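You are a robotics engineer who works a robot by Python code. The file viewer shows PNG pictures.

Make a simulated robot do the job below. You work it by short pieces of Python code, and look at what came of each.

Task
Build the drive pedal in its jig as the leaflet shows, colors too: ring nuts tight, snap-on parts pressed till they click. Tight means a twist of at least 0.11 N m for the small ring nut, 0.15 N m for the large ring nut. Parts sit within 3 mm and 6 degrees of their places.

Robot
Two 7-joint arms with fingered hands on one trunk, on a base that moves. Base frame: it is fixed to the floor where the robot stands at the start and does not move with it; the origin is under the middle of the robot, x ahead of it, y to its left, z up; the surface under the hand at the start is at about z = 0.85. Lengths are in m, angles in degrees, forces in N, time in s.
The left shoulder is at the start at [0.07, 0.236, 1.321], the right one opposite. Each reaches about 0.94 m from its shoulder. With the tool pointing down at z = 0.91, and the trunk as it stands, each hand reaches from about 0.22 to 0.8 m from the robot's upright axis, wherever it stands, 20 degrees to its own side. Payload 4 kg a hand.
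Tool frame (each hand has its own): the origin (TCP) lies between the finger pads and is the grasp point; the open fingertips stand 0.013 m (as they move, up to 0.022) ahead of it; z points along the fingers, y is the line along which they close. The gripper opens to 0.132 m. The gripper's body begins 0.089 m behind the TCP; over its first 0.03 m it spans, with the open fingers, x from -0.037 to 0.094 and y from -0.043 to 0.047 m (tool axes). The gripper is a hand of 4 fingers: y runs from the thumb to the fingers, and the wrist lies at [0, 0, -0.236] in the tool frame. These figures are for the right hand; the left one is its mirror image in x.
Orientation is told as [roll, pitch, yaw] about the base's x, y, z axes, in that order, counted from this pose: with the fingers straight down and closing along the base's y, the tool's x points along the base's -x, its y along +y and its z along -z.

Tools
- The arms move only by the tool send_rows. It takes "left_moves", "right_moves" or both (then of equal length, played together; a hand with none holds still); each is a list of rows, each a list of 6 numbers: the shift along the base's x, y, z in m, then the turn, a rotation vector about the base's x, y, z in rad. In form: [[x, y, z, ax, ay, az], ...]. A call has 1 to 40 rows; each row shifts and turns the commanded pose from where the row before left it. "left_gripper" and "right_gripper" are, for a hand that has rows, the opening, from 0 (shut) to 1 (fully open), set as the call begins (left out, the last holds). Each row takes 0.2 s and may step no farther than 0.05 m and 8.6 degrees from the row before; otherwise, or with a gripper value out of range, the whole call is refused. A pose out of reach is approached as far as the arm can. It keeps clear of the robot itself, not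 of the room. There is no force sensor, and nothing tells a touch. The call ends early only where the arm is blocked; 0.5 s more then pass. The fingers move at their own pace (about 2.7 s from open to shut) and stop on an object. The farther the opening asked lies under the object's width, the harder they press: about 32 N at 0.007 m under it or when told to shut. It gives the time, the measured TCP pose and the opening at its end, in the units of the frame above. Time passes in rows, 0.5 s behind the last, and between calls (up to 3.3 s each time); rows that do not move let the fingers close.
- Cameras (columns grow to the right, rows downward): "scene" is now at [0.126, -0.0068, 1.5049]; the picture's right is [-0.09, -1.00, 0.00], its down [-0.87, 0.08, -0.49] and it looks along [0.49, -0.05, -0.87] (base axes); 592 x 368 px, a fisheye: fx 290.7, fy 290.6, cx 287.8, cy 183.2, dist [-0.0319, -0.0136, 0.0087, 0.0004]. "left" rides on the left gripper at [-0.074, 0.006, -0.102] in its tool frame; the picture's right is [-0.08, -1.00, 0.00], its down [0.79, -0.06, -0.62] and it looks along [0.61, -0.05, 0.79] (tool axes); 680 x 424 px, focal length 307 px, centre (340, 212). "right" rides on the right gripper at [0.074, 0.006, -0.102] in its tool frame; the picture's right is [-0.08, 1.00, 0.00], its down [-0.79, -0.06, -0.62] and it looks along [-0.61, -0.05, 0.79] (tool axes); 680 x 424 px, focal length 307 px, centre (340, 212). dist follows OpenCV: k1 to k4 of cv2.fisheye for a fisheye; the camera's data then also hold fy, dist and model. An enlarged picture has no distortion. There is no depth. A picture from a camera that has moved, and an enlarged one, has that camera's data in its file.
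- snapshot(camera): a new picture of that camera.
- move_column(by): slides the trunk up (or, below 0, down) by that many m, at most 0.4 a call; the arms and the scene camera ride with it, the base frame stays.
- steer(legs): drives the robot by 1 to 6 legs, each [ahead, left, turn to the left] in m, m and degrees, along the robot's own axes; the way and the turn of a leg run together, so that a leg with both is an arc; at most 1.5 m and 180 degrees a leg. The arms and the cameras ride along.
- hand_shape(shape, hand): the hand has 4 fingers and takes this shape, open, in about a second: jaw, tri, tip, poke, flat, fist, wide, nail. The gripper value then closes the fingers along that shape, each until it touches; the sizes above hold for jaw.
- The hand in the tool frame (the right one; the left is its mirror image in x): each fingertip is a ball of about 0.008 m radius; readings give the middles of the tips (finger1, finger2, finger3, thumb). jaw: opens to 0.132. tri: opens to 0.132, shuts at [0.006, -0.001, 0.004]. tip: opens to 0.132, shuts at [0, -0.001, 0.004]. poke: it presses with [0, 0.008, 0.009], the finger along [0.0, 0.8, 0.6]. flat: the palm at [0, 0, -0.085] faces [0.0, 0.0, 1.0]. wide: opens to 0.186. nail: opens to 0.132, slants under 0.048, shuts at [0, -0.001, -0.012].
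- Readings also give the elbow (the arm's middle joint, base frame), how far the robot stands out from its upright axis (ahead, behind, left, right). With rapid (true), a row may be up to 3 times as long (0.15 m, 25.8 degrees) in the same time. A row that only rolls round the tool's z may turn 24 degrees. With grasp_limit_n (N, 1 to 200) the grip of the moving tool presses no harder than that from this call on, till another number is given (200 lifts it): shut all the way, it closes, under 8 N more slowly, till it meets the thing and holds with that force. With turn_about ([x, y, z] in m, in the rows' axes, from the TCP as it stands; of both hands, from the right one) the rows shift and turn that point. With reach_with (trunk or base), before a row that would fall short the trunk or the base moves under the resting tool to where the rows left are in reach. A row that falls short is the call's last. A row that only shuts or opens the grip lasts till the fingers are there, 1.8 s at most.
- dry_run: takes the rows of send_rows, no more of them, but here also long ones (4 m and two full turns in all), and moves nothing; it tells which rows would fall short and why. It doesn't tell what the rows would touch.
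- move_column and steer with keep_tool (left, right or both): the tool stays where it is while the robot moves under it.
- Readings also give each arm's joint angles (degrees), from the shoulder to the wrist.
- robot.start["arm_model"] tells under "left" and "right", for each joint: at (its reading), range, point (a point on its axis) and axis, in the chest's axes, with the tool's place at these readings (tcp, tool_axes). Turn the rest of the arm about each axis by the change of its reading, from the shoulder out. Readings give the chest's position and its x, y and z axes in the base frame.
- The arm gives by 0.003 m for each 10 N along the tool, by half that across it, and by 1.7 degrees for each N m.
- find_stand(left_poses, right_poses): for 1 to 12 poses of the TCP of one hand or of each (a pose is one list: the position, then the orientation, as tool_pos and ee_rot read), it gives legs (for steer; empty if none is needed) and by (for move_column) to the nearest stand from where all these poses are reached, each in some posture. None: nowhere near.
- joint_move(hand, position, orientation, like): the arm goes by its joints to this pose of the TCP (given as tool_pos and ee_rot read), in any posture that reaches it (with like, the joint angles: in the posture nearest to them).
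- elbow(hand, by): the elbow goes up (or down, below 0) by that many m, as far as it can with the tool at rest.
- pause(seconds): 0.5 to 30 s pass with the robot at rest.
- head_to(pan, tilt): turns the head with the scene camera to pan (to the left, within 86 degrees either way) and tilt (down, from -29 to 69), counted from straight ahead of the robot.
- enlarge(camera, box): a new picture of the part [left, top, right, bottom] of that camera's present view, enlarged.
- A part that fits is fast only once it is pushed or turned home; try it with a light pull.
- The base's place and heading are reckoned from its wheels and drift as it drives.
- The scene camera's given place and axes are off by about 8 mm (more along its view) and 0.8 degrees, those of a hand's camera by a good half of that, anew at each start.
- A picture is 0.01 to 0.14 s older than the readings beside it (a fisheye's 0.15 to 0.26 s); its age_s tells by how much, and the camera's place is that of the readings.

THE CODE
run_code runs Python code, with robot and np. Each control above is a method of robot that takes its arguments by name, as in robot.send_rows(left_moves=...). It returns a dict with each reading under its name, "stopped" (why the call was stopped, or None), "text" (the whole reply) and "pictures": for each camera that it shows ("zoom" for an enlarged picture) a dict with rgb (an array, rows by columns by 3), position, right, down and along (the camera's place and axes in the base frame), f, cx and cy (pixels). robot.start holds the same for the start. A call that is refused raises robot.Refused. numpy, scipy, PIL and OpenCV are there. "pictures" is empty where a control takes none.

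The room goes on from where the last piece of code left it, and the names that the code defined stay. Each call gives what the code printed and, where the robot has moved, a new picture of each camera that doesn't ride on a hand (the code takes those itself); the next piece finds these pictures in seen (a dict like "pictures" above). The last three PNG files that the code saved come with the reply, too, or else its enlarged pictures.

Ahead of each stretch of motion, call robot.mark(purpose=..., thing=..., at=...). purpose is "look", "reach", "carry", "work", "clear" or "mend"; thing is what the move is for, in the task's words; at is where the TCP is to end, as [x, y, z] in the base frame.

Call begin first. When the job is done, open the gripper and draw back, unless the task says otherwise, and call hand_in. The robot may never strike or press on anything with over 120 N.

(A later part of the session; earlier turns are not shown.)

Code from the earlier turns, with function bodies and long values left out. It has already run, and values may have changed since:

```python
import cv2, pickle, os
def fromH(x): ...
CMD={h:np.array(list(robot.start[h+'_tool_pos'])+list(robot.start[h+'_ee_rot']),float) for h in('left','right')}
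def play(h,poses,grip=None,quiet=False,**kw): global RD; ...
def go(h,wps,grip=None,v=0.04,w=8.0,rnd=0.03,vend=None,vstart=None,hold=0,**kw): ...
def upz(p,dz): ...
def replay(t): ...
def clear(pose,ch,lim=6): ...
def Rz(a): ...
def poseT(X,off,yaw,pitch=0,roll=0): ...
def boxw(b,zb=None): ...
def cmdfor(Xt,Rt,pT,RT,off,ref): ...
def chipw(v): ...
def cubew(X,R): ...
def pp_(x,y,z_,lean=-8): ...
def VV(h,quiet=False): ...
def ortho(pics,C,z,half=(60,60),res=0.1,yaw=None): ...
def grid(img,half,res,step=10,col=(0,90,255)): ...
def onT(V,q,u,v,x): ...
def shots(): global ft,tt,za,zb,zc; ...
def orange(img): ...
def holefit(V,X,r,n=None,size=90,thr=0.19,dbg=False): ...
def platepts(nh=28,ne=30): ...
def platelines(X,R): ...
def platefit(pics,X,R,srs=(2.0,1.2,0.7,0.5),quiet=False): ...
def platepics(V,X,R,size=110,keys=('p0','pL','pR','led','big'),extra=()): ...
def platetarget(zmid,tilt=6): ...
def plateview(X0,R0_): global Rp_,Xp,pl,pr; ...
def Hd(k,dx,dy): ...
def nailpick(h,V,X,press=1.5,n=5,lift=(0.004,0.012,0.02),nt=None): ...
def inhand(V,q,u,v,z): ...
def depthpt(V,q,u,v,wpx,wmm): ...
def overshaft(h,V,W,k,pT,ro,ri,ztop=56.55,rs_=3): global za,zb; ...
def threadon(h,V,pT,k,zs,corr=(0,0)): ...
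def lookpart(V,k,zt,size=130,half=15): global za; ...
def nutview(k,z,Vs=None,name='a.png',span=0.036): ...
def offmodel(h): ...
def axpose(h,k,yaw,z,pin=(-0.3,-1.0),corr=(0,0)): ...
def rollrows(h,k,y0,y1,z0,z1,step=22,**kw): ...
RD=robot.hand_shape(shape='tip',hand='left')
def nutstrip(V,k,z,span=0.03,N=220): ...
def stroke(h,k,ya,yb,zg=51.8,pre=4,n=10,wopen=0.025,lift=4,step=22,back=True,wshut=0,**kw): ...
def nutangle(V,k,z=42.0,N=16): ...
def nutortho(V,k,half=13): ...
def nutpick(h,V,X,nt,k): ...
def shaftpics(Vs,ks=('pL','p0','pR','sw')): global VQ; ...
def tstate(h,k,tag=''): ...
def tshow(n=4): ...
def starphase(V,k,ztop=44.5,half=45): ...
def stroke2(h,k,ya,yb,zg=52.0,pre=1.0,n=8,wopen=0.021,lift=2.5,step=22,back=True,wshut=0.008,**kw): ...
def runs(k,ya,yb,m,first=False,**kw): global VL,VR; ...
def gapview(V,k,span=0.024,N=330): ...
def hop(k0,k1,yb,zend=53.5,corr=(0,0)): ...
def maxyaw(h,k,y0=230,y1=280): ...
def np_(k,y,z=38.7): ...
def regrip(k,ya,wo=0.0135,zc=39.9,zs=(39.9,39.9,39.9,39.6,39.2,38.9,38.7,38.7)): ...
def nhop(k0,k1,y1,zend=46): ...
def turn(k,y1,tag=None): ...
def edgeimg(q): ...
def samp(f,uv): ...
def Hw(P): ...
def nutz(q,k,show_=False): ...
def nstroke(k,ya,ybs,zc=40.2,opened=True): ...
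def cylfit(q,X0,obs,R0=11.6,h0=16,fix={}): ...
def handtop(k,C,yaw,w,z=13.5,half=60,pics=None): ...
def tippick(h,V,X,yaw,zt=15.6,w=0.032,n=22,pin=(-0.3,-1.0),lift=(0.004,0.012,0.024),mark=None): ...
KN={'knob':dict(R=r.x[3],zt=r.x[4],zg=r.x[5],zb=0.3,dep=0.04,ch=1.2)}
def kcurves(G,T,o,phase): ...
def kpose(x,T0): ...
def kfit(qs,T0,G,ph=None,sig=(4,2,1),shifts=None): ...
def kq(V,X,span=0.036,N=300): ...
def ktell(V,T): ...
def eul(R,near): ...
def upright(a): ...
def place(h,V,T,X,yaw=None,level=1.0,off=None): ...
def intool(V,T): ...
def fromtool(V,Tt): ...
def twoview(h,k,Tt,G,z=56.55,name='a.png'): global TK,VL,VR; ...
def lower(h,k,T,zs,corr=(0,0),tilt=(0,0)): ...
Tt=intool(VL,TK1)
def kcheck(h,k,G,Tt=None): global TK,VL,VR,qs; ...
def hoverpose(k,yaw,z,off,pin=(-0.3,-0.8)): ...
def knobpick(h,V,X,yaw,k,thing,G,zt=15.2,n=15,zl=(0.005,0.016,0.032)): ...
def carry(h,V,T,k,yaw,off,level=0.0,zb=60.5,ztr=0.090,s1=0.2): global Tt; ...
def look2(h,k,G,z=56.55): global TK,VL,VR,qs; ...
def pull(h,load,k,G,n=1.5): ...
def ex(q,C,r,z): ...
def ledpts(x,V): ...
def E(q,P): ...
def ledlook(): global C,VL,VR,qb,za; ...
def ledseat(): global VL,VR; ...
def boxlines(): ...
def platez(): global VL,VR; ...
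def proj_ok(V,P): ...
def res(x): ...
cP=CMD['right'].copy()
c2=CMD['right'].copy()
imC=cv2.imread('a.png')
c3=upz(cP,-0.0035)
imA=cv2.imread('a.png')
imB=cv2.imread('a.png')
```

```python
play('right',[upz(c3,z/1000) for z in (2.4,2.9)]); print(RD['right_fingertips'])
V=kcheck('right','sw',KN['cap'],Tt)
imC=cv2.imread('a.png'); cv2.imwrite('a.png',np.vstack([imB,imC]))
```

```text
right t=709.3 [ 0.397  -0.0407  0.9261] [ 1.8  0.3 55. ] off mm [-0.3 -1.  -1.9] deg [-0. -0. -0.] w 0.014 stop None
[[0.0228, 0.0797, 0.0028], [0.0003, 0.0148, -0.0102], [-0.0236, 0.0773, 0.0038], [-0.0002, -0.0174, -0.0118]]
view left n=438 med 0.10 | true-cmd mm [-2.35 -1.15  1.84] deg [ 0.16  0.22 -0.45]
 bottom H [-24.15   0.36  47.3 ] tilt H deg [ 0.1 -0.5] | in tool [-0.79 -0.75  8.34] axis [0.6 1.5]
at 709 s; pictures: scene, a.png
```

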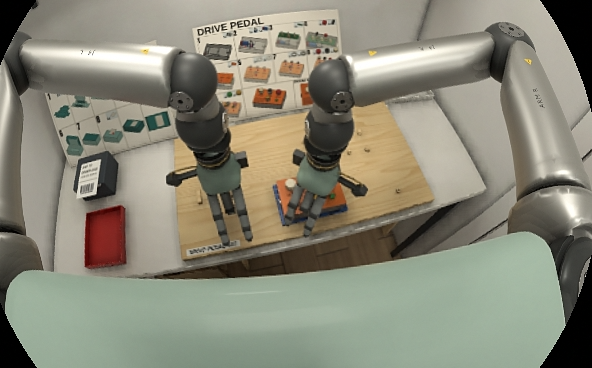

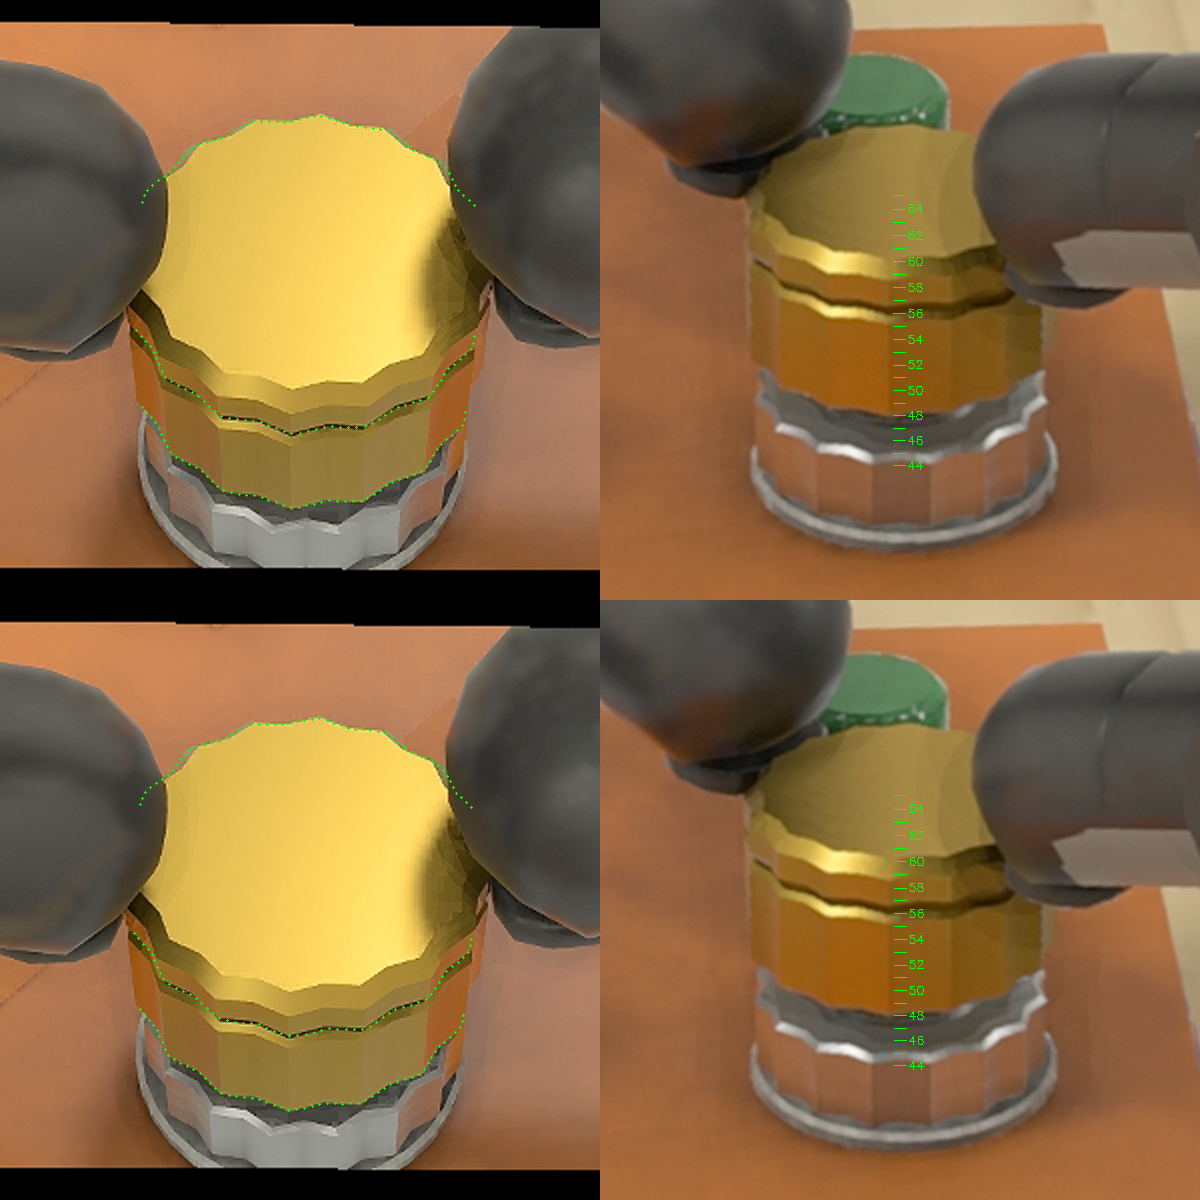

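```python
c4=CMD['right'].copy()
pe=np.array([*fromH([-20,-200,115]),0,0,75.])
print(pe, c4)
robot.mark(purpose='clear',thing='gold cap',at=[float(x) for x in pe[:3]])
play('right',[c4],grip=0.024,grasp_limit_n=200,quiet=True)
go('right',[upz(c4,0.05),pe],grip=0.05,v=0.04,w=7,rnd=0.025)
Xp,Rp_=platez()
```

```text
[ 0.4319 -0.2372  0.9852  0.      0.     75.    ] [ 0.3973 -0.0397  0.928   1.8003  0.3349 55.0053]
right t=713.5 [ 0.4324 -0.2374  0.984 ] [ 0.1  0.  75.2] off mm [ 0.5 -0.2 -1.2] deg [0.1 0.  0.2] w 0.0498 stop None
view right n=1075 med 0.09 | true-cmd mm [ 0.5   1.01 -0.99] deg [0.09 0.01 0.13]
plate fit n 406 med mm 0.06 H [-0.36 -0.44 36.85] rot H [ 0.03 -0.06 -0.78]
  plate top at pots 36.87, at switch 36.82, left 36.89 right 36.81
at 714 s; pictures: scene, b.png
```

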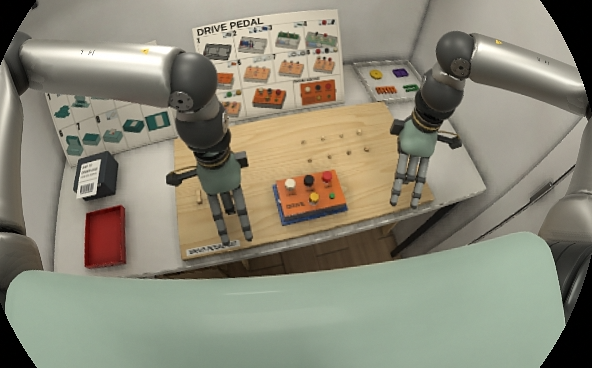

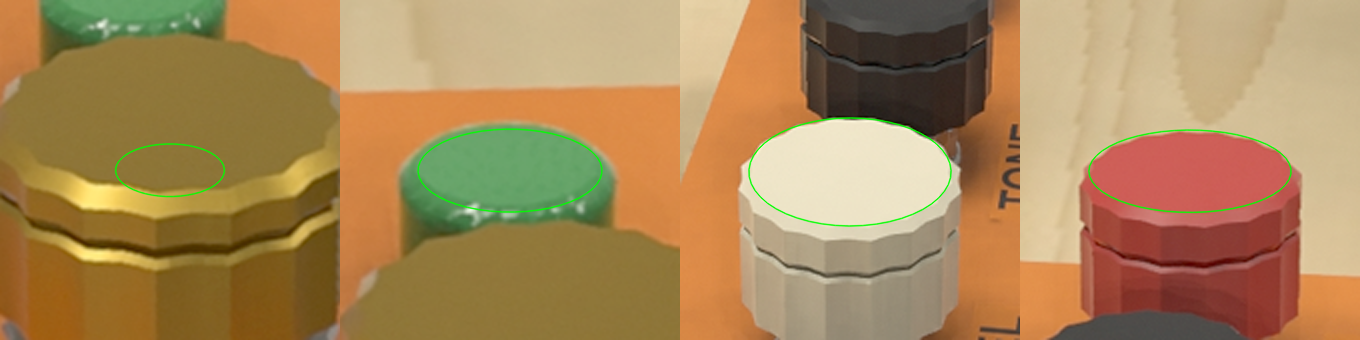

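```python
from PIL import Image
a=robot.enlarge(camera='scene',box=[190,5,350,125])['pictures']['zoom']['rgb']
b=robot.enlarge(camera='scene',box=[262,155,362,235])['pictures']['zoom']['rgb']
c=robot.snapshot(camera='right')['pictures']['right']['rgb']
d=robot.snapshot(camera='left')['pictures']['left']['rgb']
e=robot.enlarge(camera='scene',box=[285,55,435,175])['pictures']['zoom']['rgb']
def rs(x,h): return cv2.resize(x,(int(x.shape[1]*h/x.shape[0]),h),interpolation=cv2.INTER_CUBIC)
Image.fromarray(rs(a,800)).save('f1.png')
Image.fromarray(np.hstack([rs(b,560),rs(e,560)])).save('f2.png')
Image.fromarray(np.hstack([d,c])).save('f3.png')
```

```text
at 714 s; pictures: f1.png, f2.png, f3.png
```

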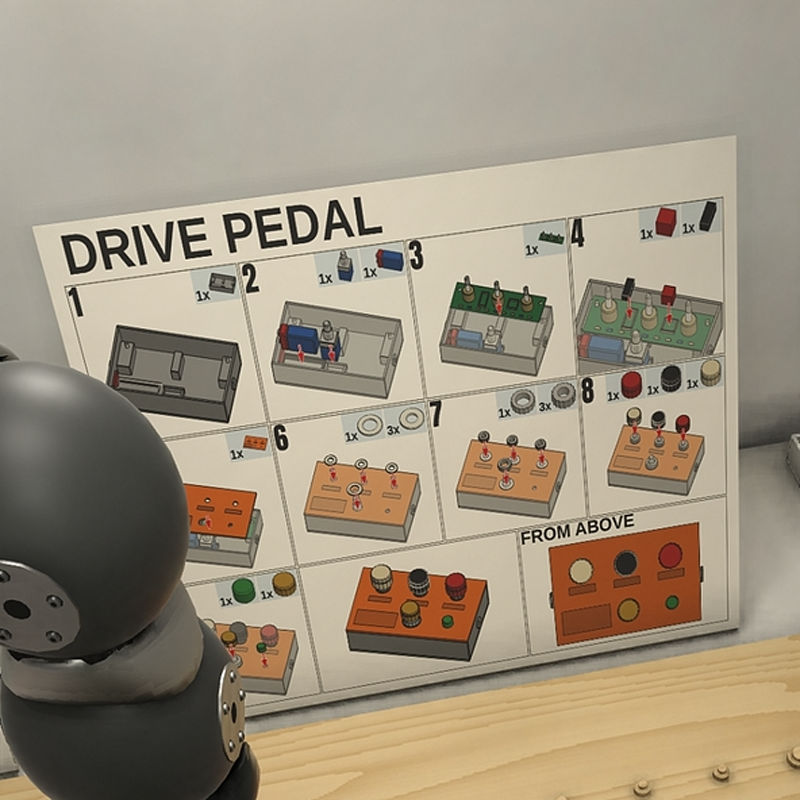

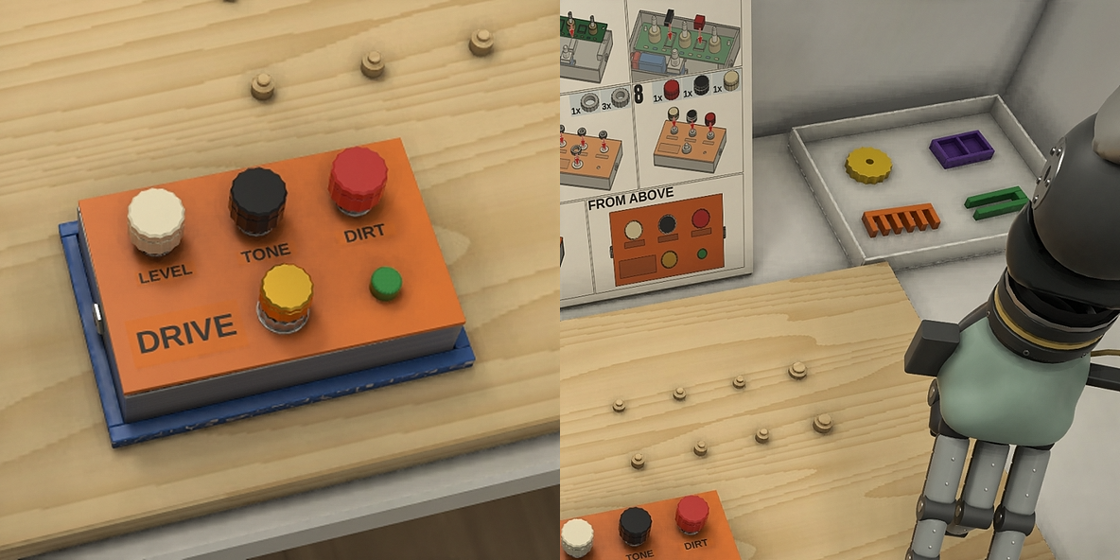

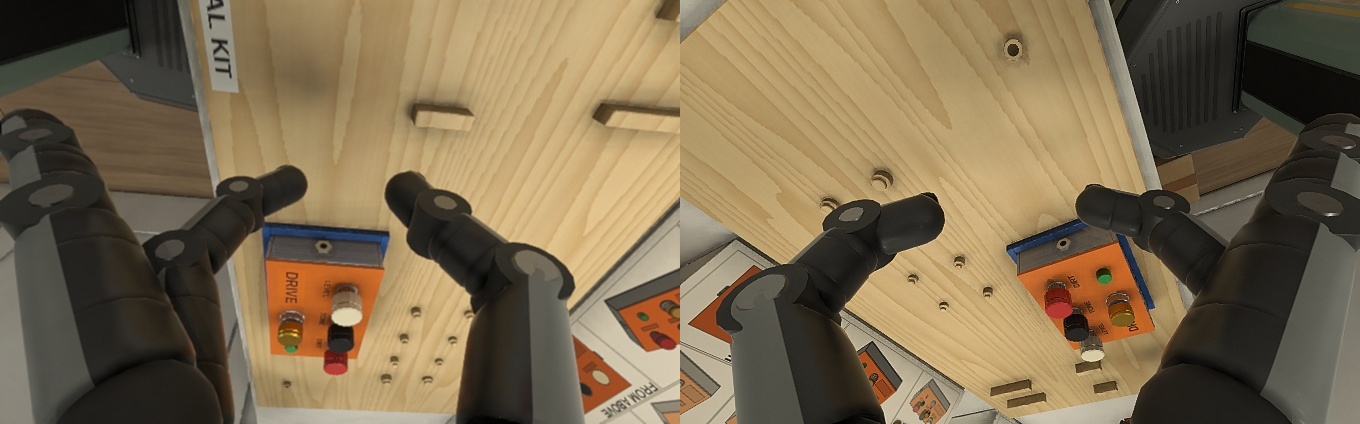

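Request:
hand_in()

```text
Handed in.
```

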